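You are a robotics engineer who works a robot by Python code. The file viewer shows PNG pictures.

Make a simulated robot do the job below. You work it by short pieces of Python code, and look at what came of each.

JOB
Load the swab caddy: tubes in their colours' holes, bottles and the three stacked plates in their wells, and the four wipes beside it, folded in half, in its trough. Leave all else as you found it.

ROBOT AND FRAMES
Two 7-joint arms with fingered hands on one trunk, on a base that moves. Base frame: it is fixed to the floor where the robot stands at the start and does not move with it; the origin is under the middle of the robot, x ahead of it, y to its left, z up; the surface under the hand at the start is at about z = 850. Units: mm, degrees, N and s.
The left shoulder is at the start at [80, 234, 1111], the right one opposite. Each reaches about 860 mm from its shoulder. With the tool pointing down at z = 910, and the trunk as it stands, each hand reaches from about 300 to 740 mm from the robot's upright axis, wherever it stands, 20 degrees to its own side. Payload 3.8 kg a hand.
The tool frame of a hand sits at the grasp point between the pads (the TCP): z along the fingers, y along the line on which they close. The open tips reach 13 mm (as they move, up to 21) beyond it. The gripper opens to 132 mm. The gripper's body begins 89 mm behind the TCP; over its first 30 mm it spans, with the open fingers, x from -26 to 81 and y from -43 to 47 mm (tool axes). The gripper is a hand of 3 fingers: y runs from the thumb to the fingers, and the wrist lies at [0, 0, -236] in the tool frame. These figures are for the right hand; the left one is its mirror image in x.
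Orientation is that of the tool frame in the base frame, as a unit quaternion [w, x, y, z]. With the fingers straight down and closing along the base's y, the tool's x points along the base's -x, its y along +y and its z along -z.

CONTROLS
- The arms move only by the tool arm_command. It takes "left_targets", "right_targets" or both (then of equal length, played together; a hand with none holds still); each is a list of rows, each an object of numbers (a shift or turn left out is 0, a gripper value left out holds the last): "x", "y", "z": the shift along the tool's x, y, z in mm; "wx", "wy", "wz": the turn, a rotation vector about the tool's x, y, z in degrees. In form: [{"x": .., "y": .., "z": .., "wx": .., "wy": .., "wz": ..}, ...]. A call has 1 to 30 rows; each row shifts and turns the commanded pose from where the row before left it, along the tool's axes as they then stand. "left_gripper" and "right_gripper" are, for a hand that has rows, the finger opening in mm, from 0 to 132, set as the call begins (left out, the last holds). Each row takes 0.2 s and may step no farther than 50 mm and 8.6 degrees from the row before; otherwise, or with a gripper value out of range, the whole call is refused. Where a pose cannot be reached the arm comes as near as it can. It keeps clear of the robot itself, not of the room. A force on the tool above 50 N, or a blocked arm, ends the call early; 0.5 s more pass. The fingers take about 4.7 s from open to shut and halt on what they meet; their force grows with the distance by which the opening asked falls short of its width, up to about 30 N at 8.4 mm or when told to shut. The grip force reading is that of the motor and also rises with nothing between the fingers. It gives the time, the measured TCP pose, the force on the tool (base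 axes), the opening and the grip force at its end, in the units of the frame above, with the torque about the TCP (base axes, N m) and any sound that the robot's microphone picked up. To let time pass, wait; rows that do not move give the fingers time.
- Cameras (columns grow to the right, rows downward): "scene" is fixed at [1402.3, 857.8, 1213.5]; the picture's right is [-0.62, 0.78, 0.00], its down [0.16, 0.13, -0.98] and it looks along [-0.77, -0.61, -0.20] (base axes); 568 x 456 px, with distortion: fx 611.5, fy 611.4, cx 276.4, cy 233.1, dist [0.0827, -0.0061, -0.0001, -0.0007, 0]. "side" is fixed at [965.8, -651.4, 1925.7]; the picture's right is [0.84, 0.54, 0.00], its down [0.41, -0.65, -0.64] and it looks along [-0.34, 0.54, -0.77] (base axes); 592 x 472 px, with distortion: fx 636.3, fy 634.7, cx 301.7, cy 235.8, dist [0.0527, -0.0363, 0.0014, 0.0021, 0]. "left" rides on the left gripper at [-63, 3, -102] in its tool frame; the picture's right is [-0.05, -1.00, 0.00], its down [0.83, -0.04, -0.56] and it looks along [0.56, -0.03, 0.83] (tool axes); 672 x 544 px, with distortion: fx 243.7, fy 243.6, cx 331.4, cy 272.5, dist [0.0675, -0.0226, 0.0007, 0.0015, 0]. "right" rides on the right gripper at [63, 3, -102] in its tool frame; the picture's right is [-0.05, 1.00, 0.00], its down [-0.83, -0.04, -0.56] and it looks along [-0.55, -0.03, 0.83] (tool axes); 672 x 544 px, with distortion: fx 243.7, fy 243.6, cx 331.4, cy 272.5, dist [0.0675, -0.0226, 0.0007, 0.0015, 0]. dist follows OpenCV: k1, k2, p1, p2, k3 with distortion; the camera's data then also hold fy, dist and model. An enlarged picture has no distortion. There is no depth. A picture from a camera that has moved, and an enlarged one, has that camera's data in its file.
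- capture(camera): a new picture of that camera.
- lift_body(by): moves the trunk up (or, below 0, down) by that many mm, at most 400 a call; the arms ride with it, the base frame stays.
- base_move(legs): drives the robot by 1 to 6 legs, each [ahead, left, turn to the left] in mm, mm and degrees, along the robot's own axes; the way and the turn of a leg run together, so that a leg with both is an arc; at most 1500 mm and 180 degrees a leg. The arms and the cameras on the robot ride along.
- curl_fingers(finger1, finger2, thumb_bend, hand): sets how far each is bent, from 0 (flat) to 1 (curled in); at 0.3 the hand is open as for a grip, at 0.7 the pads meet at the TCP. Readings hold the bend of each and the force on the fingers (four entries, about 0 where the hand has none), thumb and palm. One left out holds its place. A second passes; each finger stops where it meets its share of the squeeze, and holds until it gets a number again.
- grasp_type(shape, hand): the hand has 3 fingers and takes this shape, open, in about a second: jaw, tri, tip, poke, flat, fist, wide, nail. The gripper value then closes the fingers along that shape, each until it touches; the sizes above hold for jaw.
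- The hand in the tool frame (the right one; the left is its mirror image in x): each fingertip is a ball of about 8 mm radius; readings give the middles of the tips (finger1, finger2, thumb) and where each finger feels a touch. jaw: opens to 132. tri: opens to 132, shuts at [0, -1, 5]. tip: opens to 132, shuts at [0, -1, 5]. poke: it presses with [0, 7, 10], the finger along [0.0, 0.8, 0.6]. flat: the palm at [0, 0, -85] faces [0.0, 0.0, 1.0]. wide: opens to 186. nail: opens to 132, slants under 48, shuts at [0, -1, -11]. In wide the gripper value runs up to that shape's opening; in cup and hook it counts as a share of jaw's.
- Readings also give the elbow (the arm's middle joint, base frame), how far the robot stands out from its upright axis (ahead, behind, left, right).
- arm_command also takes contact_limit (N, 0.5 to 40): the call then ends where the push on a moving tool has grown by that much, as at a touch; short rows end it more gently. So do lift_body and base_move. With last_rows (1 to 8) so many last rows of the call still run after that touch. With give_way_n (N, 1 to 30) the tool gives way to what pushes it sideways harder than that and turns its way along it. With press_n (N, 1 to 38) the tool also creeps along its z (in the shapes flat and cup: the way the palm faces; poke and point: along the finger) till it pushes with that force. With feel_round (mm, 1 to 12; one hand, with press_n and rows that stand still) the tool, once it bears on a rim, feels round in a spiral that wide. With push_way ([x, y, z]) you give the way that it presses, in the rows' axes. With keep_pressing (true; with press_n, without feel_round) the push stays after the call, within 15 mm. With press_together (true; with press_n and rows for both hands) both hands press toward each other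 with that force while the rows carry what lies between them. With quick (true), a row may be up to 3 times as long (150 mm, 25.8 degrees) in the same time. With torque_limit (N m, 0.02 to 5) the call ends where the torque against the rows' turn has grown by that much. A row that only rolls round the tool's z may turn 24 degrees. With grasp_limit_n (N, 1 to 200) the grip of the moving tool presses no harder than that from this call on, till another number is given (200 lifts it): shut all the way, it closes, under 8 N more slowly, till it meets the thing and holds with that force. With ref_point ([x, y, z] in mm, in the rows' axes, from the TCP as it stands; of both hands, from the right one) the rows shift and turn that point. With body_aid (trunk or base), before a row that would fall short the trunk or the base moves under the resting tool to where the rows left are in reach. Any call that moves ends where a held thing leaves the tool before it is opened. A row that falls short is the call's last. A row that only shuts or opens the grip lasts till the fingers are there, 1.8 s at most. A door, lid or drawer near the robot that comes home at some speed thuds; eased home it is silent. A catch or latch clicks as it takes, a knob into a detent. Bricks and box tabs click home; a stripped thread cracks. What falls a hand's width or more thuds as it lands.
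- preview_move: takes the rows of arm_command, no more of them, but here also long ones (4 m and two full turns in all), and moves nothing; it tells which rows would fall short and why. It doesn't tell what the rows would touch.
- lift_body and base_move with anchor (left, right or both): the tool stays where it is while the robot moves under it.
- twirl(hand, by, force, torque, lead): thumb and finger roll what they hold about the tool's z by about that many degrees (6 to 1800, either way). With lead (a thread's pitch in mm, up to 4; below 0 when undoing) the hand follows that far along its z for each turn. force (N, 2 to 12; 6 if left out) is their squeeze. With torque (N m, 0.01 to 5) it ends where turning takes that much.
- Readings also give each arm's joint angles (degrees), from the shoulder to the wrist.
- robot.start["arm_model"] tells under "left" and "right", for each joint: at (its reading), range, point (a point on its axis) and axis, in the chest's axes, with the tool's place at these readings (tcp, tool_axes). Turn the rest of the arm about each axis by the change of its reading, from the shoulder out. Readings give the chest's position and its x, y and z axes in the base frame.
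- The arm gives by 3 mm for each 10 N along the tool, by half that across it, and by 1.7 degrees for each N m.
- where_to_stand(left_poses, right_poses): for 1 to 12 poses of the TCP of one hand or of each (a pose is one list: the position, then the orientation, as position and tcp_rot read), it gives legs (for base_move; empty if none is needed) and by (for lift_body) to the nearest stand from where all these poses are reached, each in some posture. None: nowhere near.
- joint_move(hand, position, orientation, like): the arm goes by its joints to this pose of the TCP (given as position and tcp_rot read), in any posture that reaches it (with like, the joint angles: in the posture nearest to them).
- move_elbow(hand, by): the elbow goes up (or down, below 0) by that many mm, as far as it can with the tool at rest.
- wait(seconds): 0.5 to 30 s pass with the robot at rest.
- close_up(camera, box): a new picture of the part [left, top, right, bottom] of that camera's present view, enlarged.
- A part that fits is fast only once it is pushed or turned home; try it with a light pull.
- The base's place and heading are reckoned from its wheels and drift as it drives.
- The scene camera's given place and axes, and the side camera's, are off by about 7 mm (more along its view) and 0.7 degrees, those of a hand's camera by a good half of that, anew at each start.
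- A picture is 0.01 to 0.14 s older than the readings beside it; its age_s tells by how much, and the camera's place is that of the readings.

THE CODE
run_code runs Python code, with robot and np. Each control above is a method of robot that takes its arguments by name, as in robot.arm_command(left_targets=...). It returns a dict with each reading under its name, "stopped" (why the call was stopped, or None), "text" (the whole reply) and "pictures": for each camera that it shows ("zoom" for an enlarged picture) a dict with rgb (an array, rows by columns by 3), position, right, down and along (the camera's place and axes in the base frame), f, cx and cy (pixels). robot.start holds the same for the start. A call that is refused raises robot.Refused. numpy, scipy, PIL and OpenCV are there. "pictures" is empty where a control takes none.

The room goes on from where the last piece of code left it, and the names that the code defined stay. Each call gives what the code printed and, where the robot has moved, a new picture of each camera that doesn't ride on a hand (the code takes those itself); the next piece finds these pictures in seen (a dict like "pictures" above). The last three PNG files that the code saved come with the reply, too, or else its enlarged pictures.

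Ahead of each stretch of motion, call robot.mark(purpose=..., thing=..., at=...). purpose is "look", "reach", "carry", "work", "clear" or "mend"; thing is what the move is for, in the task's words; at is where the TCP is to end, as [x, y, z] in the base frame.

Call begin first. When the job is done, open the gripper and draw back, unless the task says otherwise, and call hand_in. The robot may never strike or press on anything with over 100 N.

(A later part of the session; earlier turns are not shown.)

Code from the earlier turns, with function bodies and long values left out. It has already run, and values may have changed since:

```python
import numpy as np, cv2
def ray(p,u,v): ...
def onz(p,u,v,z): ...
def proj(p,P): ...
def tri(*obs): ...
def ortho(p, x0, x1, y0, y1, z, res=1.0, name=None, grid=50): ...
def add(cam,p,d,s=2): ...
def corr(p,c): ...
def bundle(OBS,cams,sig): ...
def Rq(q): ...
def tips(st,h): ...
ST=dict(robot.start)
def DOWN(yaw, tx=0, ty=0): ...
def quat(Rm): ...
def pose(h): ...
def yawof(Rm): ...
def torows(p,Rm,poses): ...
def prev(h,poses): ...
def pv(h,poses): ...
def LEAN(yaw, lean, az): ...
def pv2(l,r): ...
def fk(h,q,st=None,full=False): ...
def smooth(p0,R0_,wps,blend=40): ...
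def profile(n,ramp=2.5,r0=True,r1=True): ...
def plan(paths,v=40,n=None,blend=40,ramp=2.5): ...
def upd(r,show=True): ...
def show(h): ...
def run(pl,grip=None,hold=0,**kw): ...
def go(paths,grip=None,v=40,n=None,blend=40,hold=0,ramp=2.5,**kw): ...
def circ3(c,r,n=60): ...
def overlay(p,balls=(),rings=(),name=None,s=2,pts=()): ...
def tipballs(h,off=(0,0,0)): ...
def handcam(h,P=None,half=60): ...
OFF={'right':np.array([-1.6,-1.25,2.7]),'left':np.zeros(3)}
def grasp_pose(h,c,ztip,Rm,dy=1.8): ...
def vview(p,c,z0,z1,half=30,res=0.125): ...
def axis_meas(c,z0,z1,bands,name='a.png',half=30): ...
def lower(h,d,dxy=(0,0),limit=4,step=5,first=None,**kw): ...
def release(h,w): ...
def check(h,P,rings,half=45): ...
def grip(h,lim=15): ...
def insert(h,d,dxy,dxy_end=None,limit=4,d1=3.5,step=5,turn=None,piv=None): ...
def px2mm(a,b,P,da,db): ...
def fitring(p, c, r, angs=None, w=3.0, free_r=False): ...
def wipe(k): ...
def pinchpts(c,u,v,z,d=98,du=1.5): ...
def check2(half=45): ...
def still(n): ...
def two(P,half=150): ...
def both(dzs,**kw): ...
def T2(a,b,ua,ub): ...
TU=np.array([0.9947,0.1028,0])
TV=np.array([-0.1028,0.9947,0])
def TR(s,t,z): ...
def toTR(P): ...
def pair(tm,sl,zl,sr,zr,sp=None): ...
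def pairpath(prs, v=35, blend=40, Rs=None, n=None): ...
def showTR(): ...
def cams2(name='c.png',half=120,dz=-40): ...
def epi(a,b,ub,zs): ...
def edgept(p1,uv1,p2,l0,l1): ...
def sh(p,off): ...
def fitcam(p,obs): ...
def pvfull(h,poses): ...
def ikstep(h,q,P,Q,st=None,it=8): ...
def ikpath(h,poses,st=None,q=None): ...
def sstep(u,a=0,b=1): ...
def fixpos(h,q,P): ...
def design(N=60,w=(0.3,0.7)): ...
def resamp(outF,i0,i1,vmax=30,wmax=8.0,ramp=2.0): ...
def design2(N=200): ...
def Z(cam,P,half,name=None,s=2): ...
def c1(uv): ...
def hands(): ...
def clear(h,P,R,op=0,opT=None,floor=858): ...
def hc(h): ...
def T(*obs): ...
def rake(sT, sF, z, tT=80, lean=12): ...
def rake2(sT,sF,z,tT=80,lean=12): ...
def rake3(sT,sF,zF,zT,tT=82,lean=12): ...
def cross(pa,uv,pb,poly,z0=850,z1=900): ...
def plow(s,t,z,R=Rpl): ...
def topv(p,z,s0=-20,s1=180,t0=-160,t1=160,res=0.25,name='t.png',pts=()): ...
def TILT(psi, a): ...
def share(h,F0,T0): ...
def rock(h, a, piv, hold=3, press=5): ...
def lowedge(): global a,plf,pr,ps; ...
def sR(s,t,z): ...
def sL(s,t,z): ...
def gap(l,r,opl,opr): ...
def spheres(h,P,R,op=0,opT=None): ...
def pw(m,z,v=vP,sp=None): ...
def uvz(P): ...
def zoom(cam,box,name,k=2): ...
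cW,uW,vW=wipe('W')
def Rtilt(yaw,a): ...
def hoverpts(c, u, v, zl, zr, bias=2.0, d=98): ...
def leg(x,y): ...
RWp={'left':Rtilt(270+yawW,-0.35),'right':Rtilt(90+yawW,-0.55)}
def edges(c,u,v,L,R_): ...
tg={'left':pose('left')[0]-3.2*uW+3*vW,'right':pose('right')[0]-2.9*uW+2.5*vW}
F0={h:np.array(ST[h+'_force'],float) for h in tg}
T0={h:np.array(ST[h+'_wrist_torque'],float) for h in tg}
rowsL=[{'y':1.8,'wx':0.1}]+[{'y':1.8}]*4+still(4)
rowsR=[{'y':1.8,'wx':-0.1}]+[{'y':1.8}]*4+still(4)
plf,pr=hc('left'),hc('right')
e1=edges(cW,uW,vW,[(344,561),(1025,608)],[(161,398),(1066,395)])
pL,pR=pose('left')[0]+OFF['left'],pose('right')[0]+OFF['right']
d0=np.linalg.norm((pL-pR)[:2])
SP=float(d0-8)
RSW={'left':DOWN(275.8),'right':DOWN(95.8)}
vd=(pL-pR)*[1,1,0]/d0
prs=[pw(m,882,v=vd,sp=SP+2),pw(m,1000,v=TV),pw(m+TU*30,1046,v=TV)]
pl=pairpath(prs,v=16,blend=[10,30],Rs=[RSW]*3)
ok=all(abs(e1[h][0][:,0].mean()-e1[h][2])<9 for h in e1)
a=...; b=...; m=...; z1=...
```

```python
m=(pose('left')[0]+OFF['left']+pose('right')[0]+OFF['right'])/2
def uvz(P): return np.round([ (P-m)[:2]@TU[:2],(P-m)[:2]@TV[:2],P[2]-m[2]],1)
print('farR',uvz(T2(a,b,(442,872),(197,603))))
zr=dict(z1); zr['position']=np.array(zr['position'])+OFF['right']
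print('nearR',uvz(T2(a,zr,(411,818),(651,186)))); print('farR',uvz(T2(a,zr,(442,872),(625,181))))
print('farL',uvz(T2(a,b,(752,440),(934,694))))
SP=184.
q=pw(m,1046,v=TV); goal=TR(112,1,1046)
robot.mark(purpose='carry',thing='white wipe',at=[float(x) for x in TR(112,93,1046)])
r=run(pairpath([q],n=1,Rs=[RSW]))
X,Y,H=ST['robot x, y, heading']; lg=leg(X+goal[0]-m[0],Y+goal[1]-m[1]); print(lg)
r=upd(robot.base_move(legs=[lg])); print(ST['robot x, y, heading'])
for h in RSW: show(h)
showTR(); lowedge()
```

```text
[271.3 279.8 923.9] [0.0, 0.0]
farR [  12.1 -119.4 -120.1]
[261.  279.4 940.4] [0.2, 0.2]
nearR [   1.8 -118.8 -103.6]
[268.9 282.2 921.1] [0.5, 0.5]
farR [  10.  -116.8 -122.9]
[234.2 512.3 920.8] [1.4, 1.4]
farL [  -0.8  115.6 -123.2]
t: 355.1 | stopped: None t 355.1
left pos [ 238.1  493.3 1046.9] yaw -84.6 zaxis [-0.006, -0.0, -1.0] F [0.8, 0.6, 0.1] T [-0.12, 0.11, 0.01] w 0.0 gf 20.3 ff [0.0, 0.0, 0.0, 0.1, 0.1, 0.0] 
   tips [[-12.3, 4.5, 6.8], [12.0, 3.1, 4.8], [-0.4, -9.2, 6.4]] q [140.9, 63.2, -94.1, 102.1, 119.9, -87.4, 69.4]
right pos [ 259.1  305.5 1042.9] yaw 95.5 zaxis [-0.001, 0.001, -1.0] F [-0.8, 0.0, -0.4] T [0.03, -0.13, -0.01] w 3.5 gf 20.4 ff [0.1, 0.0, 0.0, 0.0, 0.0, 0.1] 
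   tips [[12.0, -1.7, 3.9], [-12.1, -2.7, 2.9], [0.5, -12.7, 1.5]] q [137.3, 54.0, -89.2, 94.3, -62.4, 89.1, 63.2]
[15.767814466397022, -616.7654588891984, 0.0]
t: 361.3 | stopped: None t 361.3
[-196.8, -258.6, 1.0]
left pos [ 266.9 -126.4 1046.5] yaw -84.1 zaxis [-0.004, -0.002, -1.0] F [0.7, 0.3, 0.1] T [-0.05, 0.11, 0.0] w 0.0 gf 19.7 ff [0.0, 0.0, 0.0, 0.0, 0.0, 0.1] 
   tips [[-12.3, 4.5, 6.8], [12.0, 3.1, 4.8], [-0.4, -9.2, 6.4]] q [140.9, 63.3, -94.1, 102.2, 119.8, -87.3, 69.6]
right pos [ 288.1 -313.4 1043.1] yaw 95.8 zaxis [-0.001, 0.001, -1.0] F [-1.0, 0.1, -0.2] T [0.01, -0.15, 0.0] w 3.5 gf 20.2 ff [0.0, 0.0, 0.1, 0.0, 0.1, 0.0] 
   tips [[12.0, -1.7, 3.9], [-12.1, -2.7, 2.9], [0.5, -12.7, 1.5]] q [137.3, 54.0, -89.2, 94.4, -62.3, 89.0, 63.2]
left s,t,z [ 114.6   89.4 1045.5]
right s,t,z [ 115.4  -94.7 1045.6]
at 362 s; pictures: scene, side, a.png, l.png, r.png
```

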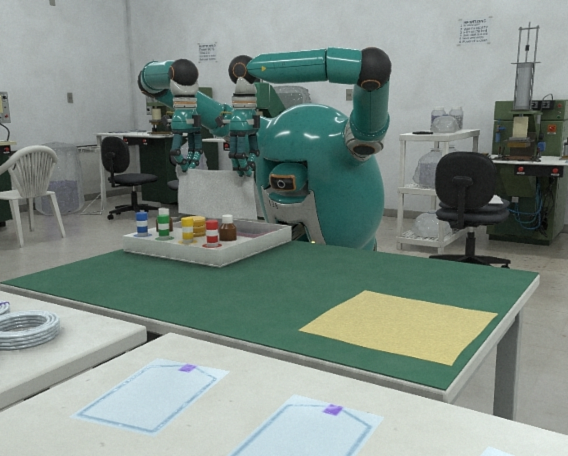

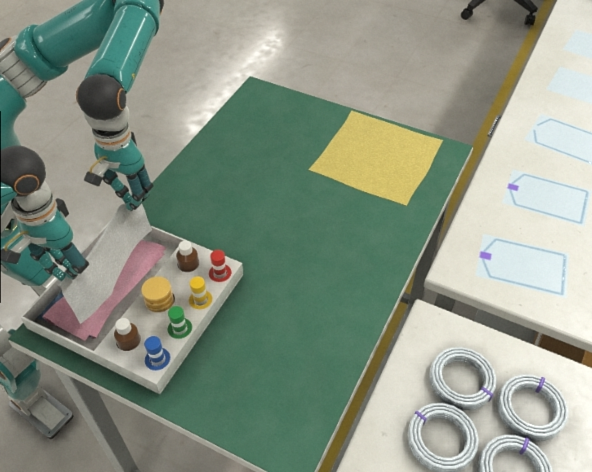

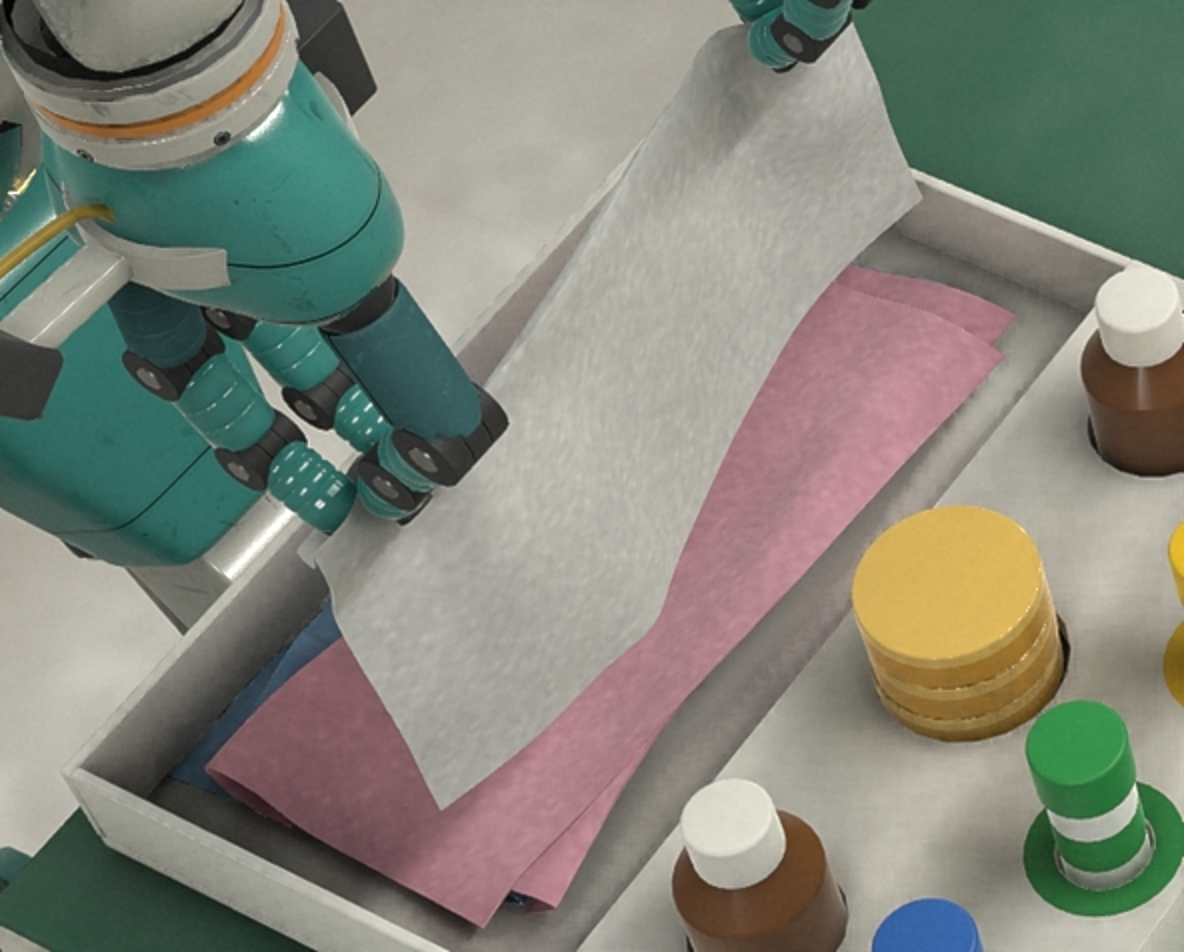

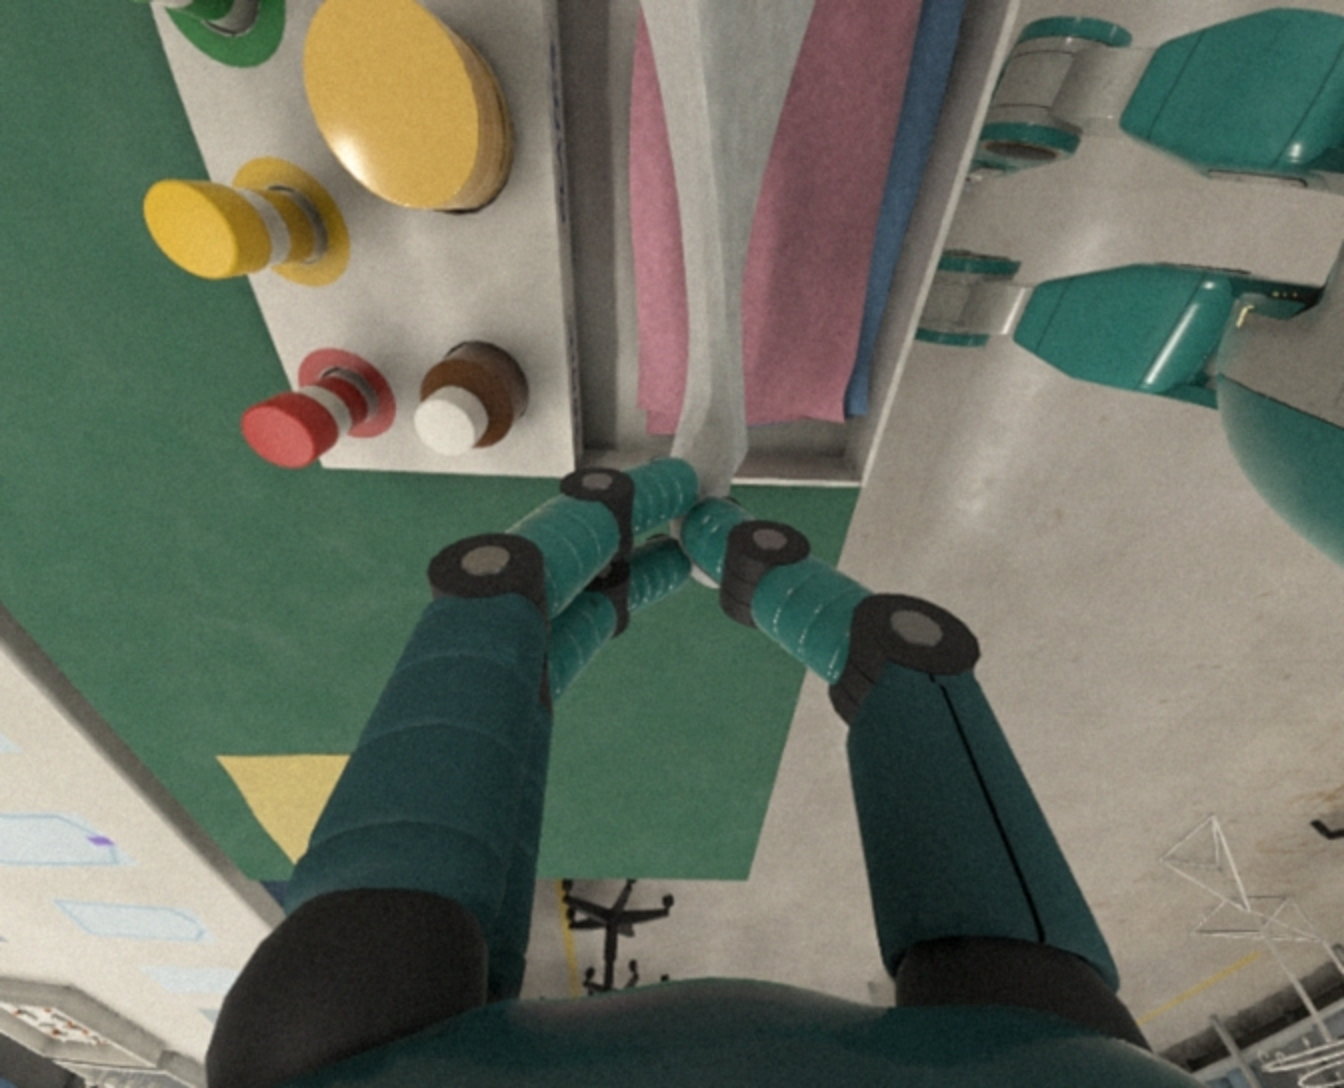

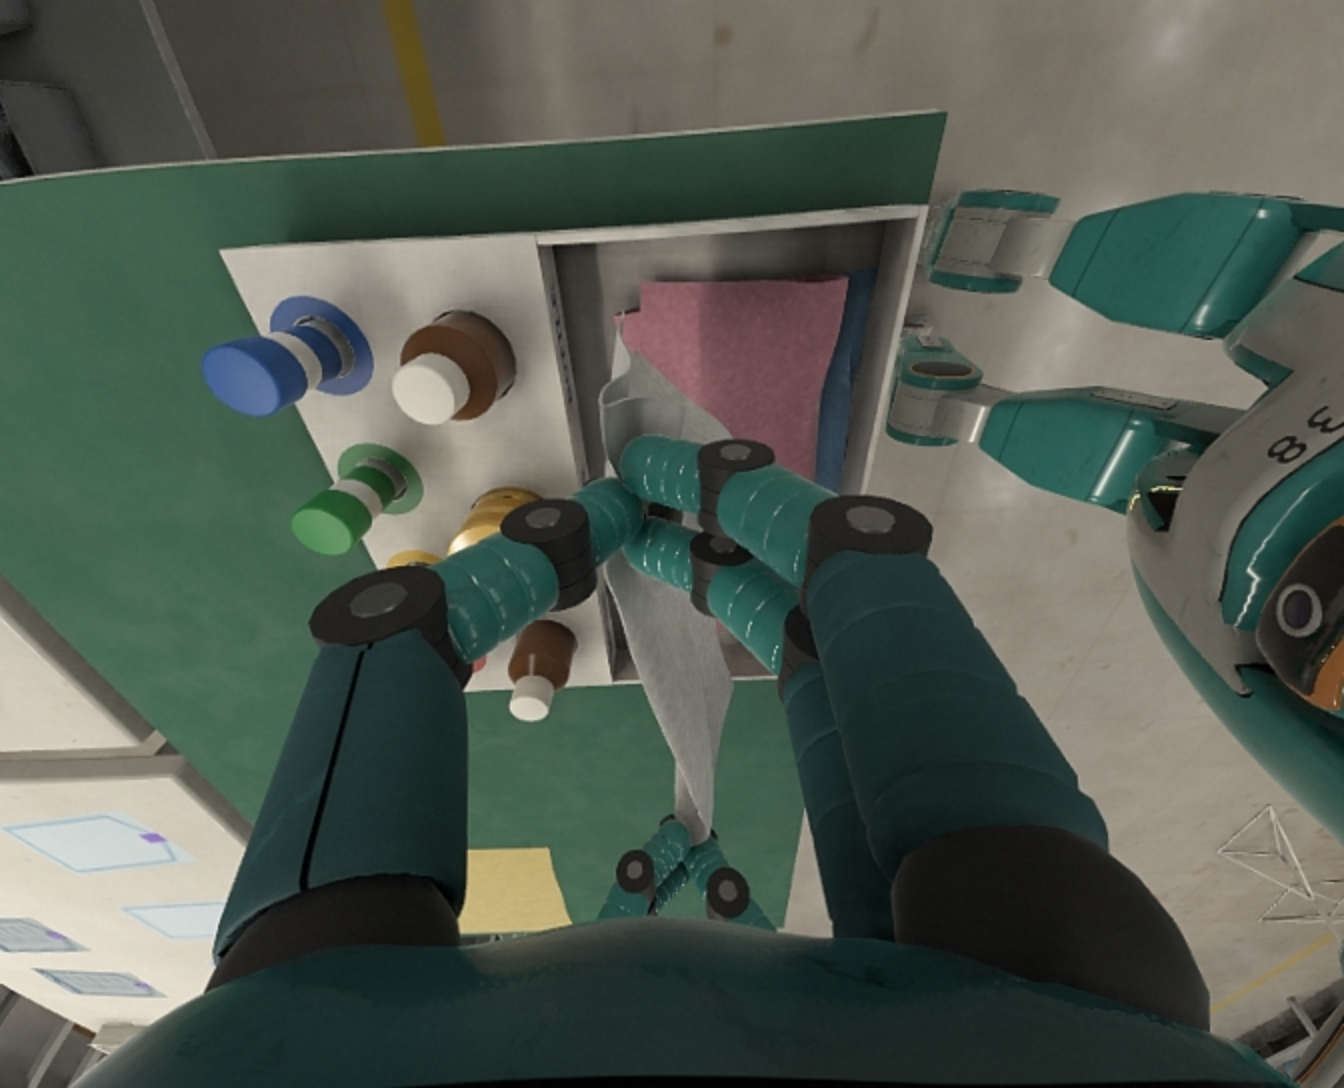

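```python
for nm,p,uv in (('deckL',plf,(575,472)),('nearL',plf,(858,483)),('deckR',pr,(539,244)),('nearR',pr,(917,216))):
    print(nm,toTR(onz(p,*c1(uv),891.8)))
print('near edge, left cam',[toTR(onz(plf,*c1(uv),932)).round().tolist() for uv in ((812,2),(790,90),(760,200),(745,300),(747,440))])
print('far edge, left cam',[toTR(onz(plf,*c1(uv),923)).round().tolist() for uv in ((640,2),(665,120),(683,250),(687,350),(673,450))])
print('near edge, right cam',[toTR(onz(pr,*c1(uv),938)).round().tolist() for uv in ((626,345),(680,392),(728,432),(718,645),(733,684))])
print('far edge, side',[toTR(onz(a,*c1(uv),923)).round().tolist() for uv in ((443,809),(560,705),(648,632),(690,540),(740,425),(800,320),(921,199))])
z1=zoom('left',[250,0,470,260],'l.png'); b=Z('scene',TR(115,0,980),150,'b.png')
```

```text
deckL [162.8 148.7 891.8]
nearL [  0.3 147.6 891.8]
deckR [ 166.9 -148.3  891.8]
nearR [   4.4 -148.6  891.8]
near edge, left cam [[78.0, -26.0, 932.0], [80.0, -7.0, 932.0], [85.0, 21.0, 932.0], [85.0, 52.0, 932.0], [76.0, 109.0, 932.0]]
far edge, left cam [[129.0, -26.0, 923.0], [120.0, 1.0, 923.0], [111.0, 37.0, 923.0], [106.0, 73.0, 923.0], [109.0, 119.0, 923.0]]
near edge, right cam [[129.0, -115.0, 938.0], [108.0, -95.0, 938.0], [87.0, -76.0, 938.0], [90.0, 57.0, 938.0], [80.0, 92.0, 938.0]]
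far edge, side [[120.0, -122.0, 923.0], [127.0, -80.0, 923.0], [134.0, -49.0, 923.0], [125.0, -17.0, 923.0], [113.0, 23.0, 923.0], [105.0, 64.0, 923.0], [110.0, 120.0, 923.0]]
at 362 s; pictures: l.png, b.png
```

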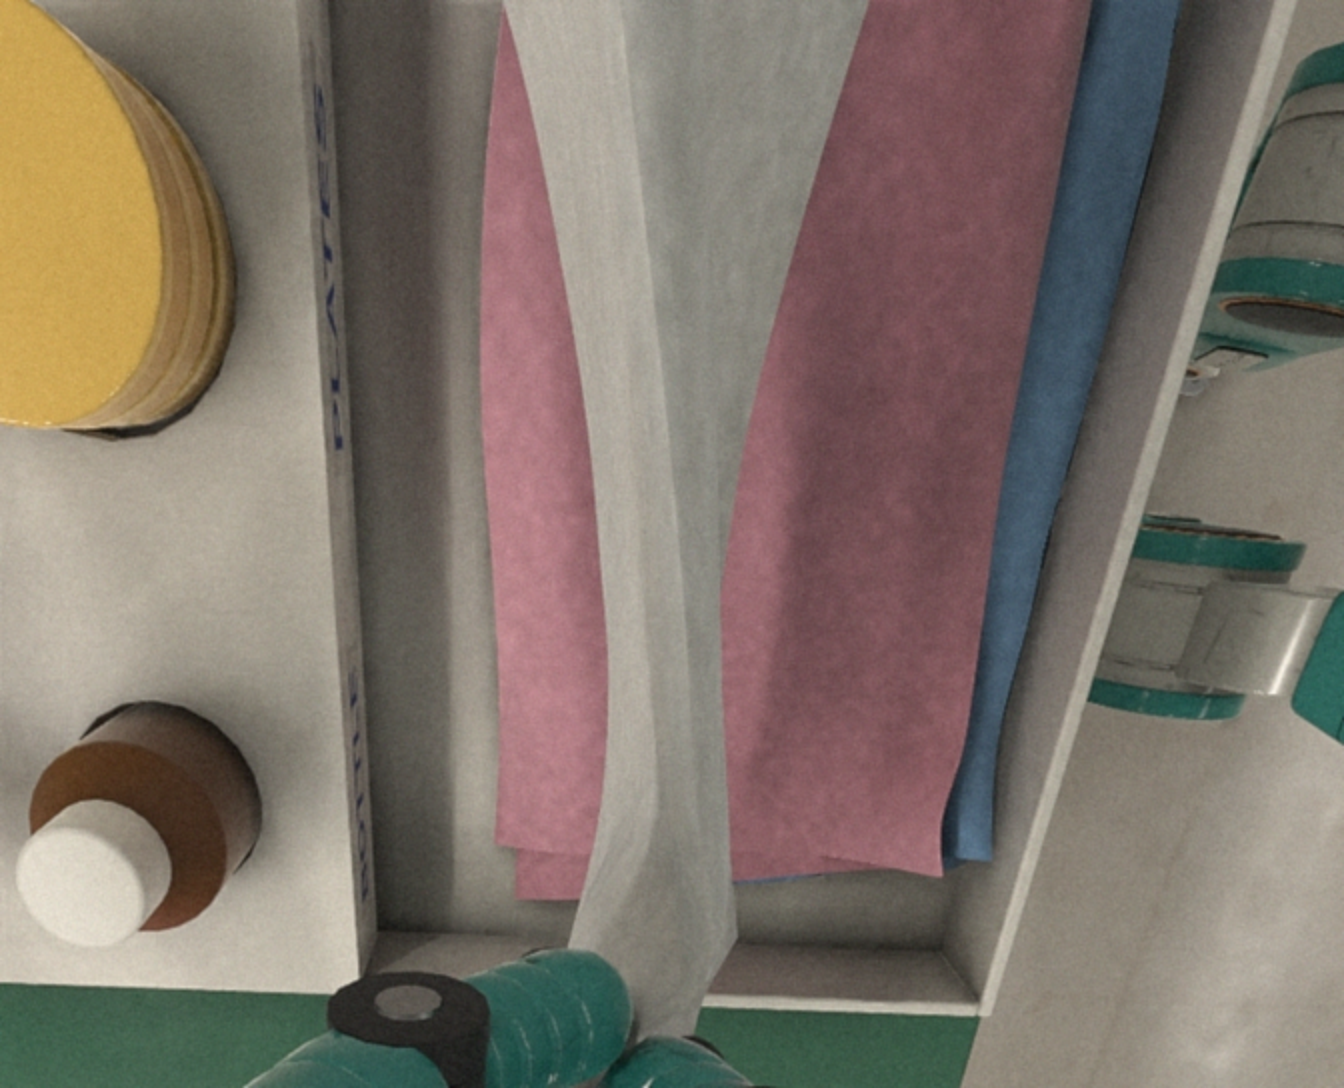

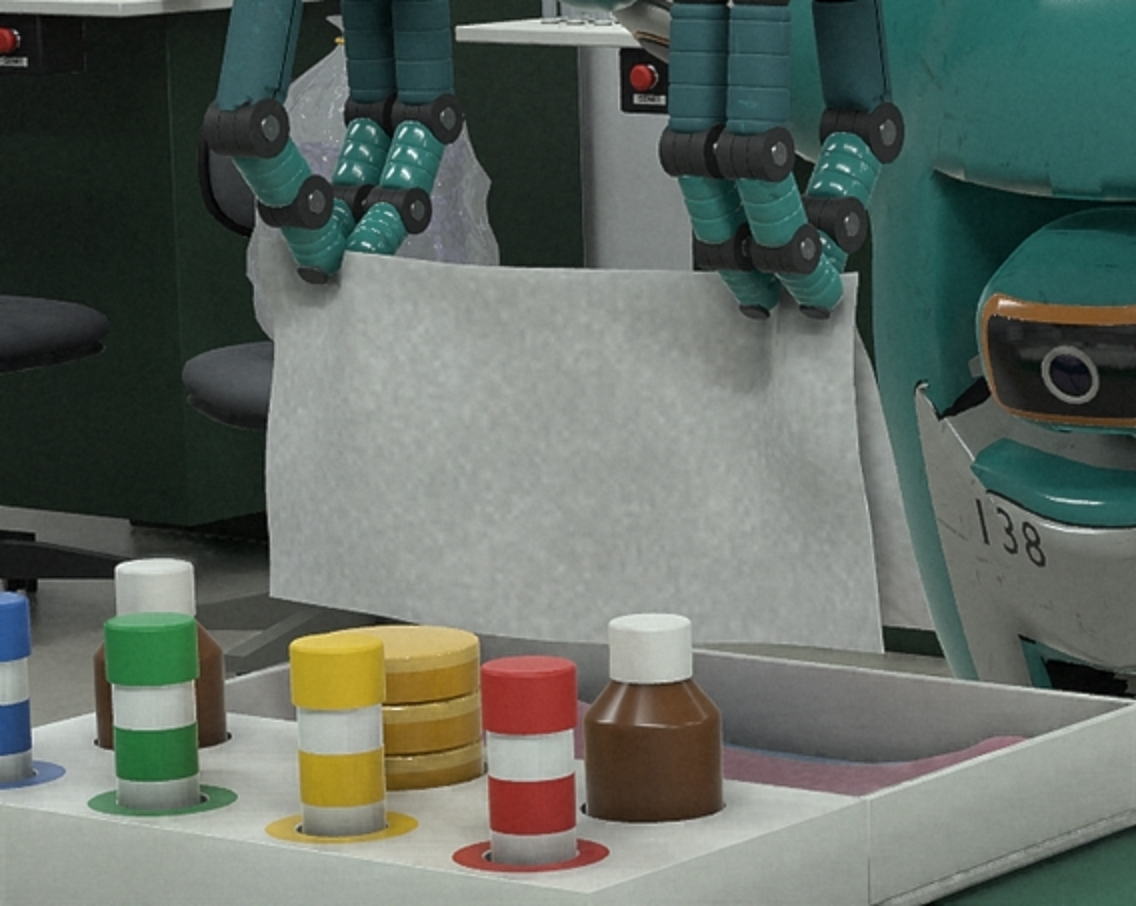

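```python
SP=185.
prs=[pair(1,-32,1040,-32,1040),pair(1,-32,996,-32,996),pair(1,-2,994,-2,994)]
pl=pairpath(prs,v=20,blend=[18,8],Rs=[RSW]*3); pvt=pv2(pl['left'],pl['right']); print(len(pl['left']),pvt)
lay=[pair(1,35,986,35,986),pair(1,80,956,80,956),pair(1,126,910,126,910)]
print(robot.preview_move(left_targets=torows(*pose('left'),[(q['left'],RSW['left']) for q in prs+lay]),right_targets=torows(*pose('right'),[(q['right'],RSW['right']) for q in prs+lay]))['text'][:100])
for s_,z_ in((126,910),(122,902),(130,915)):
    q=pair(1,s_,z_,s_,z_); print(s_,z_,[(h,op,clear(h,q[h],RSW[h],op)['items'],clear(h,q[h],RSW[h],op)['deck']) for h in q for op in(10,25)])
if pvt.startswith('every'):
    robot.mark(purpose='carry',thing='white wipe',at=[float(x) for x in prs[-1]['left']])
    r=run(pl); showTR(); lowedge()
```

```text
13 every row is in reach
every row is in reach
left fingertips at the last pose, as now bent (base frame): [[283.0, -133.0, 9
126 910 [('left', 10, 11, 19), ('left', 25, 7, 15), ('right', 10, 11, 19), ('right', 25, 8, 15)]
122 902 [('left', 10, 10, 14), ('left', 25, 6, 11), ('right', 10, 11, 14), ('right', 25, 7, 11)]
130 915 [('left', 10, 9, 20), ('left', 25, 5, 16), ('right', 10, 10, 20), ('right', 25, 6, 16)]
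t: 365.4 | stopped: None t 365.4
left pos [ 150.6 -135.4  994.7] yaw -84.1 zaxis [0.001, 0.001, -1.0] F [0.4, 0.4, 0.4] T [-0.1, 0.03, 0.02] w 0.0 gf 19.6 ff [0.0, 0.0, 0.1, 0.0, 0.0, 0.0] 
   tips [[-12.3, 4.5, 6.8], [12.0, 3.1, 4.8], [-0.4, -9.2, 6.4]] q [142.3, 68.5, -94.3, 130.1, 117.6, -77.0, 89.9]
right pos [ 170.7 -322.5  991.4] yaw 95.8 zaxis [-0.004, 0.004, -1.0] F [-1.1, 0.4, -0.3] T [-0.01, -0.16, 0.0] w 3.5 gf 20.1 ff [0.0, 0.0, 0.0, 0.1, 0.1, 0.0] 
   tips [[12.0, -1.7, 3.9], [-12.1, -2.7, 2.9], [0.5, -12.7, 1.5]] q [137.4, 60.7, -89.0, 123.7, -64.1, 78.8, 83.6]
left s,t,z [ -2.   92.4 993.7]
right s,t,z [ -2.3 -91.6 993.9]
at 365 s; pictures: scene, side, a.png, l.png, r.png
```

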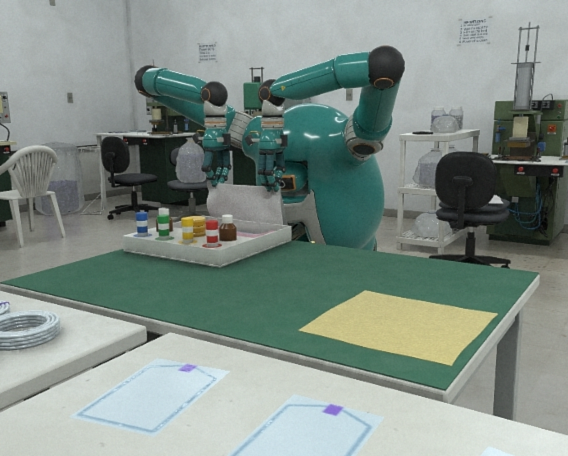

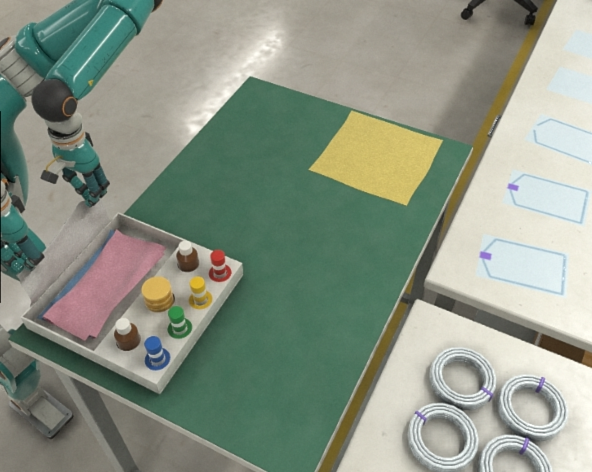

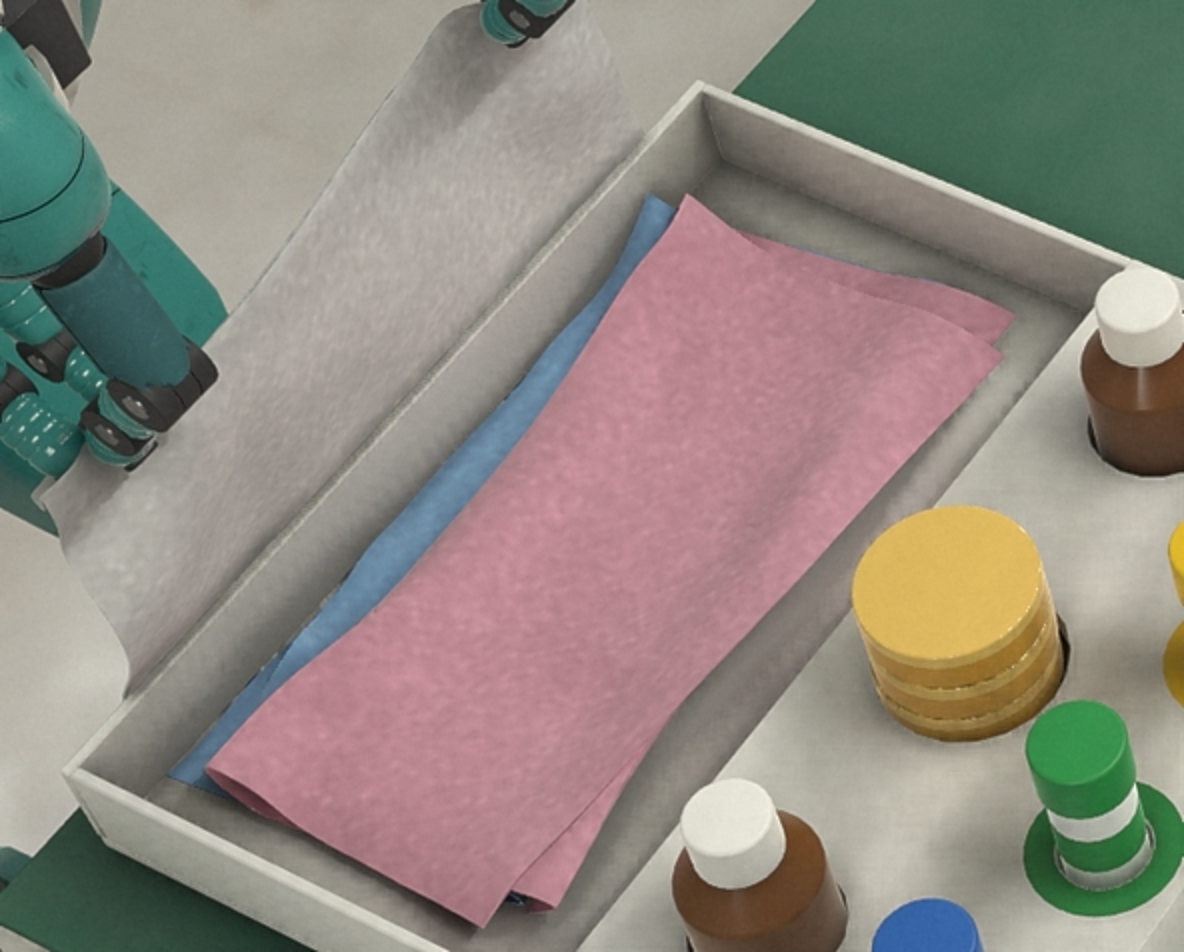

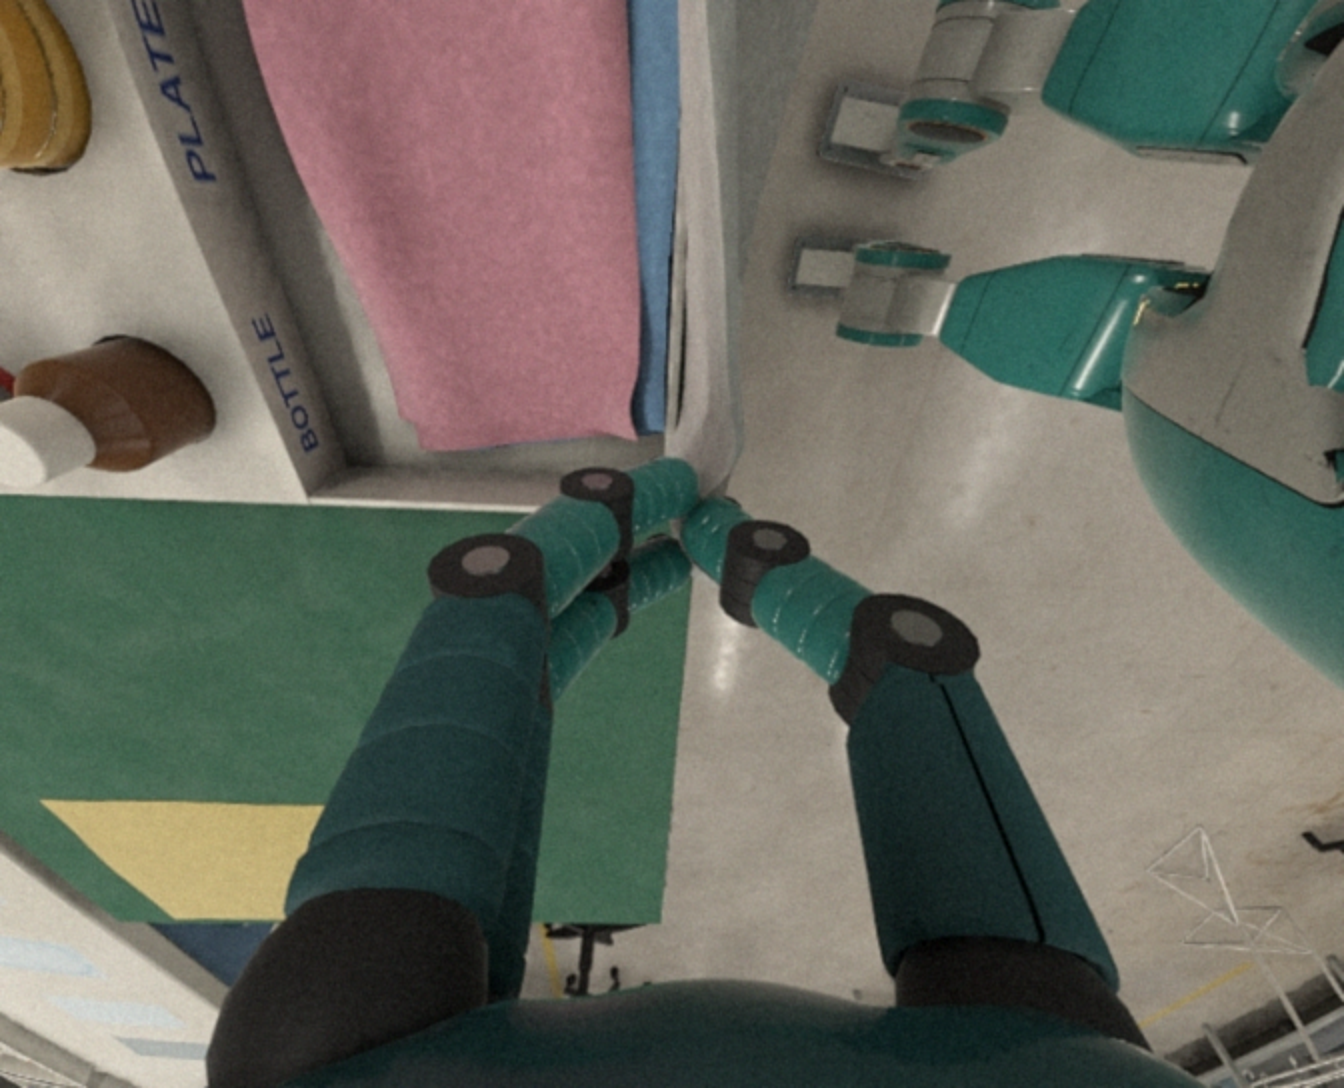

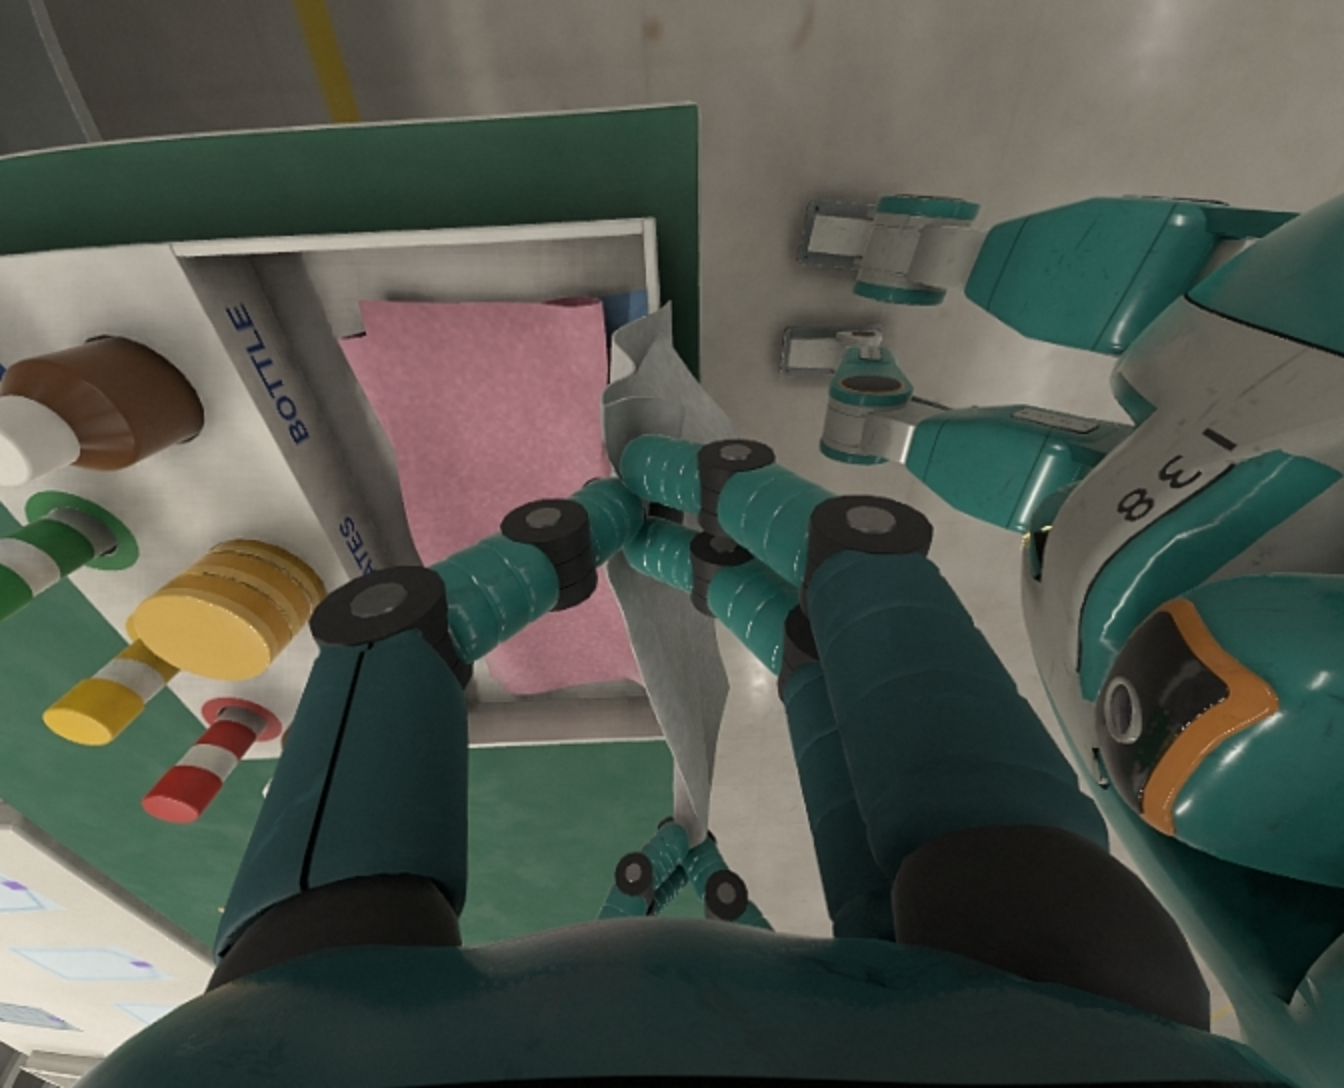

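```python
prs=[pair(1,35,982,35,982),pair(1,78,954,78,954),pair(1,114,920,114,920)]
pl=pairpath(prs,v=12,blend=15,Rs=[RSW]*3); print(len(pl['left']),pv2(pl['left'],pl['right']))
for h in pl: print(h,{k:min(clear(h,P,R,10)[k] for P,R in pl[h]) for k in('near','side','deck','items','floor')})
robot.mark(purpose='carry',thing='white wipe',at=[float(x) for x in prs[-1]['left']])
r=run(pl); showTR(); lowedge()
```

```text
14 every row is in reach
left {'near': 77, 'side': 37, 'deck': 33, 'items': 25, 'floor': 48}
right {'near': 77, 'side': 38, 'deck': 33, 'items': 26, 'floor': 48}
t: 368.7 | stopped: None t 368.7
left pos [ 265.5 -122.4  921.1] yaw -84.1 zaxis [0.001, 0.004, -1.0] F [0.5, -0.2, 0.2] T [-0.03, 0.04, 0.02] w 0.0 gf 19.8 ff [0.0, 0.0, 0.0, 0.1, 0.0, 0.1] 
   tips [[-12.3, 4.5, 6.8], [12.0, 3.1, 4.8], [-0.4, -9.2, 6.4]] q [130.1, 62.1, -99.9, 110.5, 107.6, -73.4, 74.9]
right pos [ 286.8 -311.4  918. ] yaw 96.0 zaxis [0.006, -0.005, -1.0] F [-1.0, 0.5, -0.3] T [-0.01, -0.14, 0.0] w 3.5 gf 20.2 ff [0.0, 0.0, 0.0, 0.0, 0.0, 0.0] 
   tips [[12.0, -1.7, 3.9], [-12.1, -2.7, 2.9], [0.5, -12.7, 1.5]] q [127.3, 51.7, -94.8, 101.9, -73.3, 76.0, 68.7]
left s,t,z [113.6  93.5 920.1]
right s,t,z [114.3 -92.5 920.5]
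at 369 s; pictures: scene, side, a.png, l.png, r.png
```

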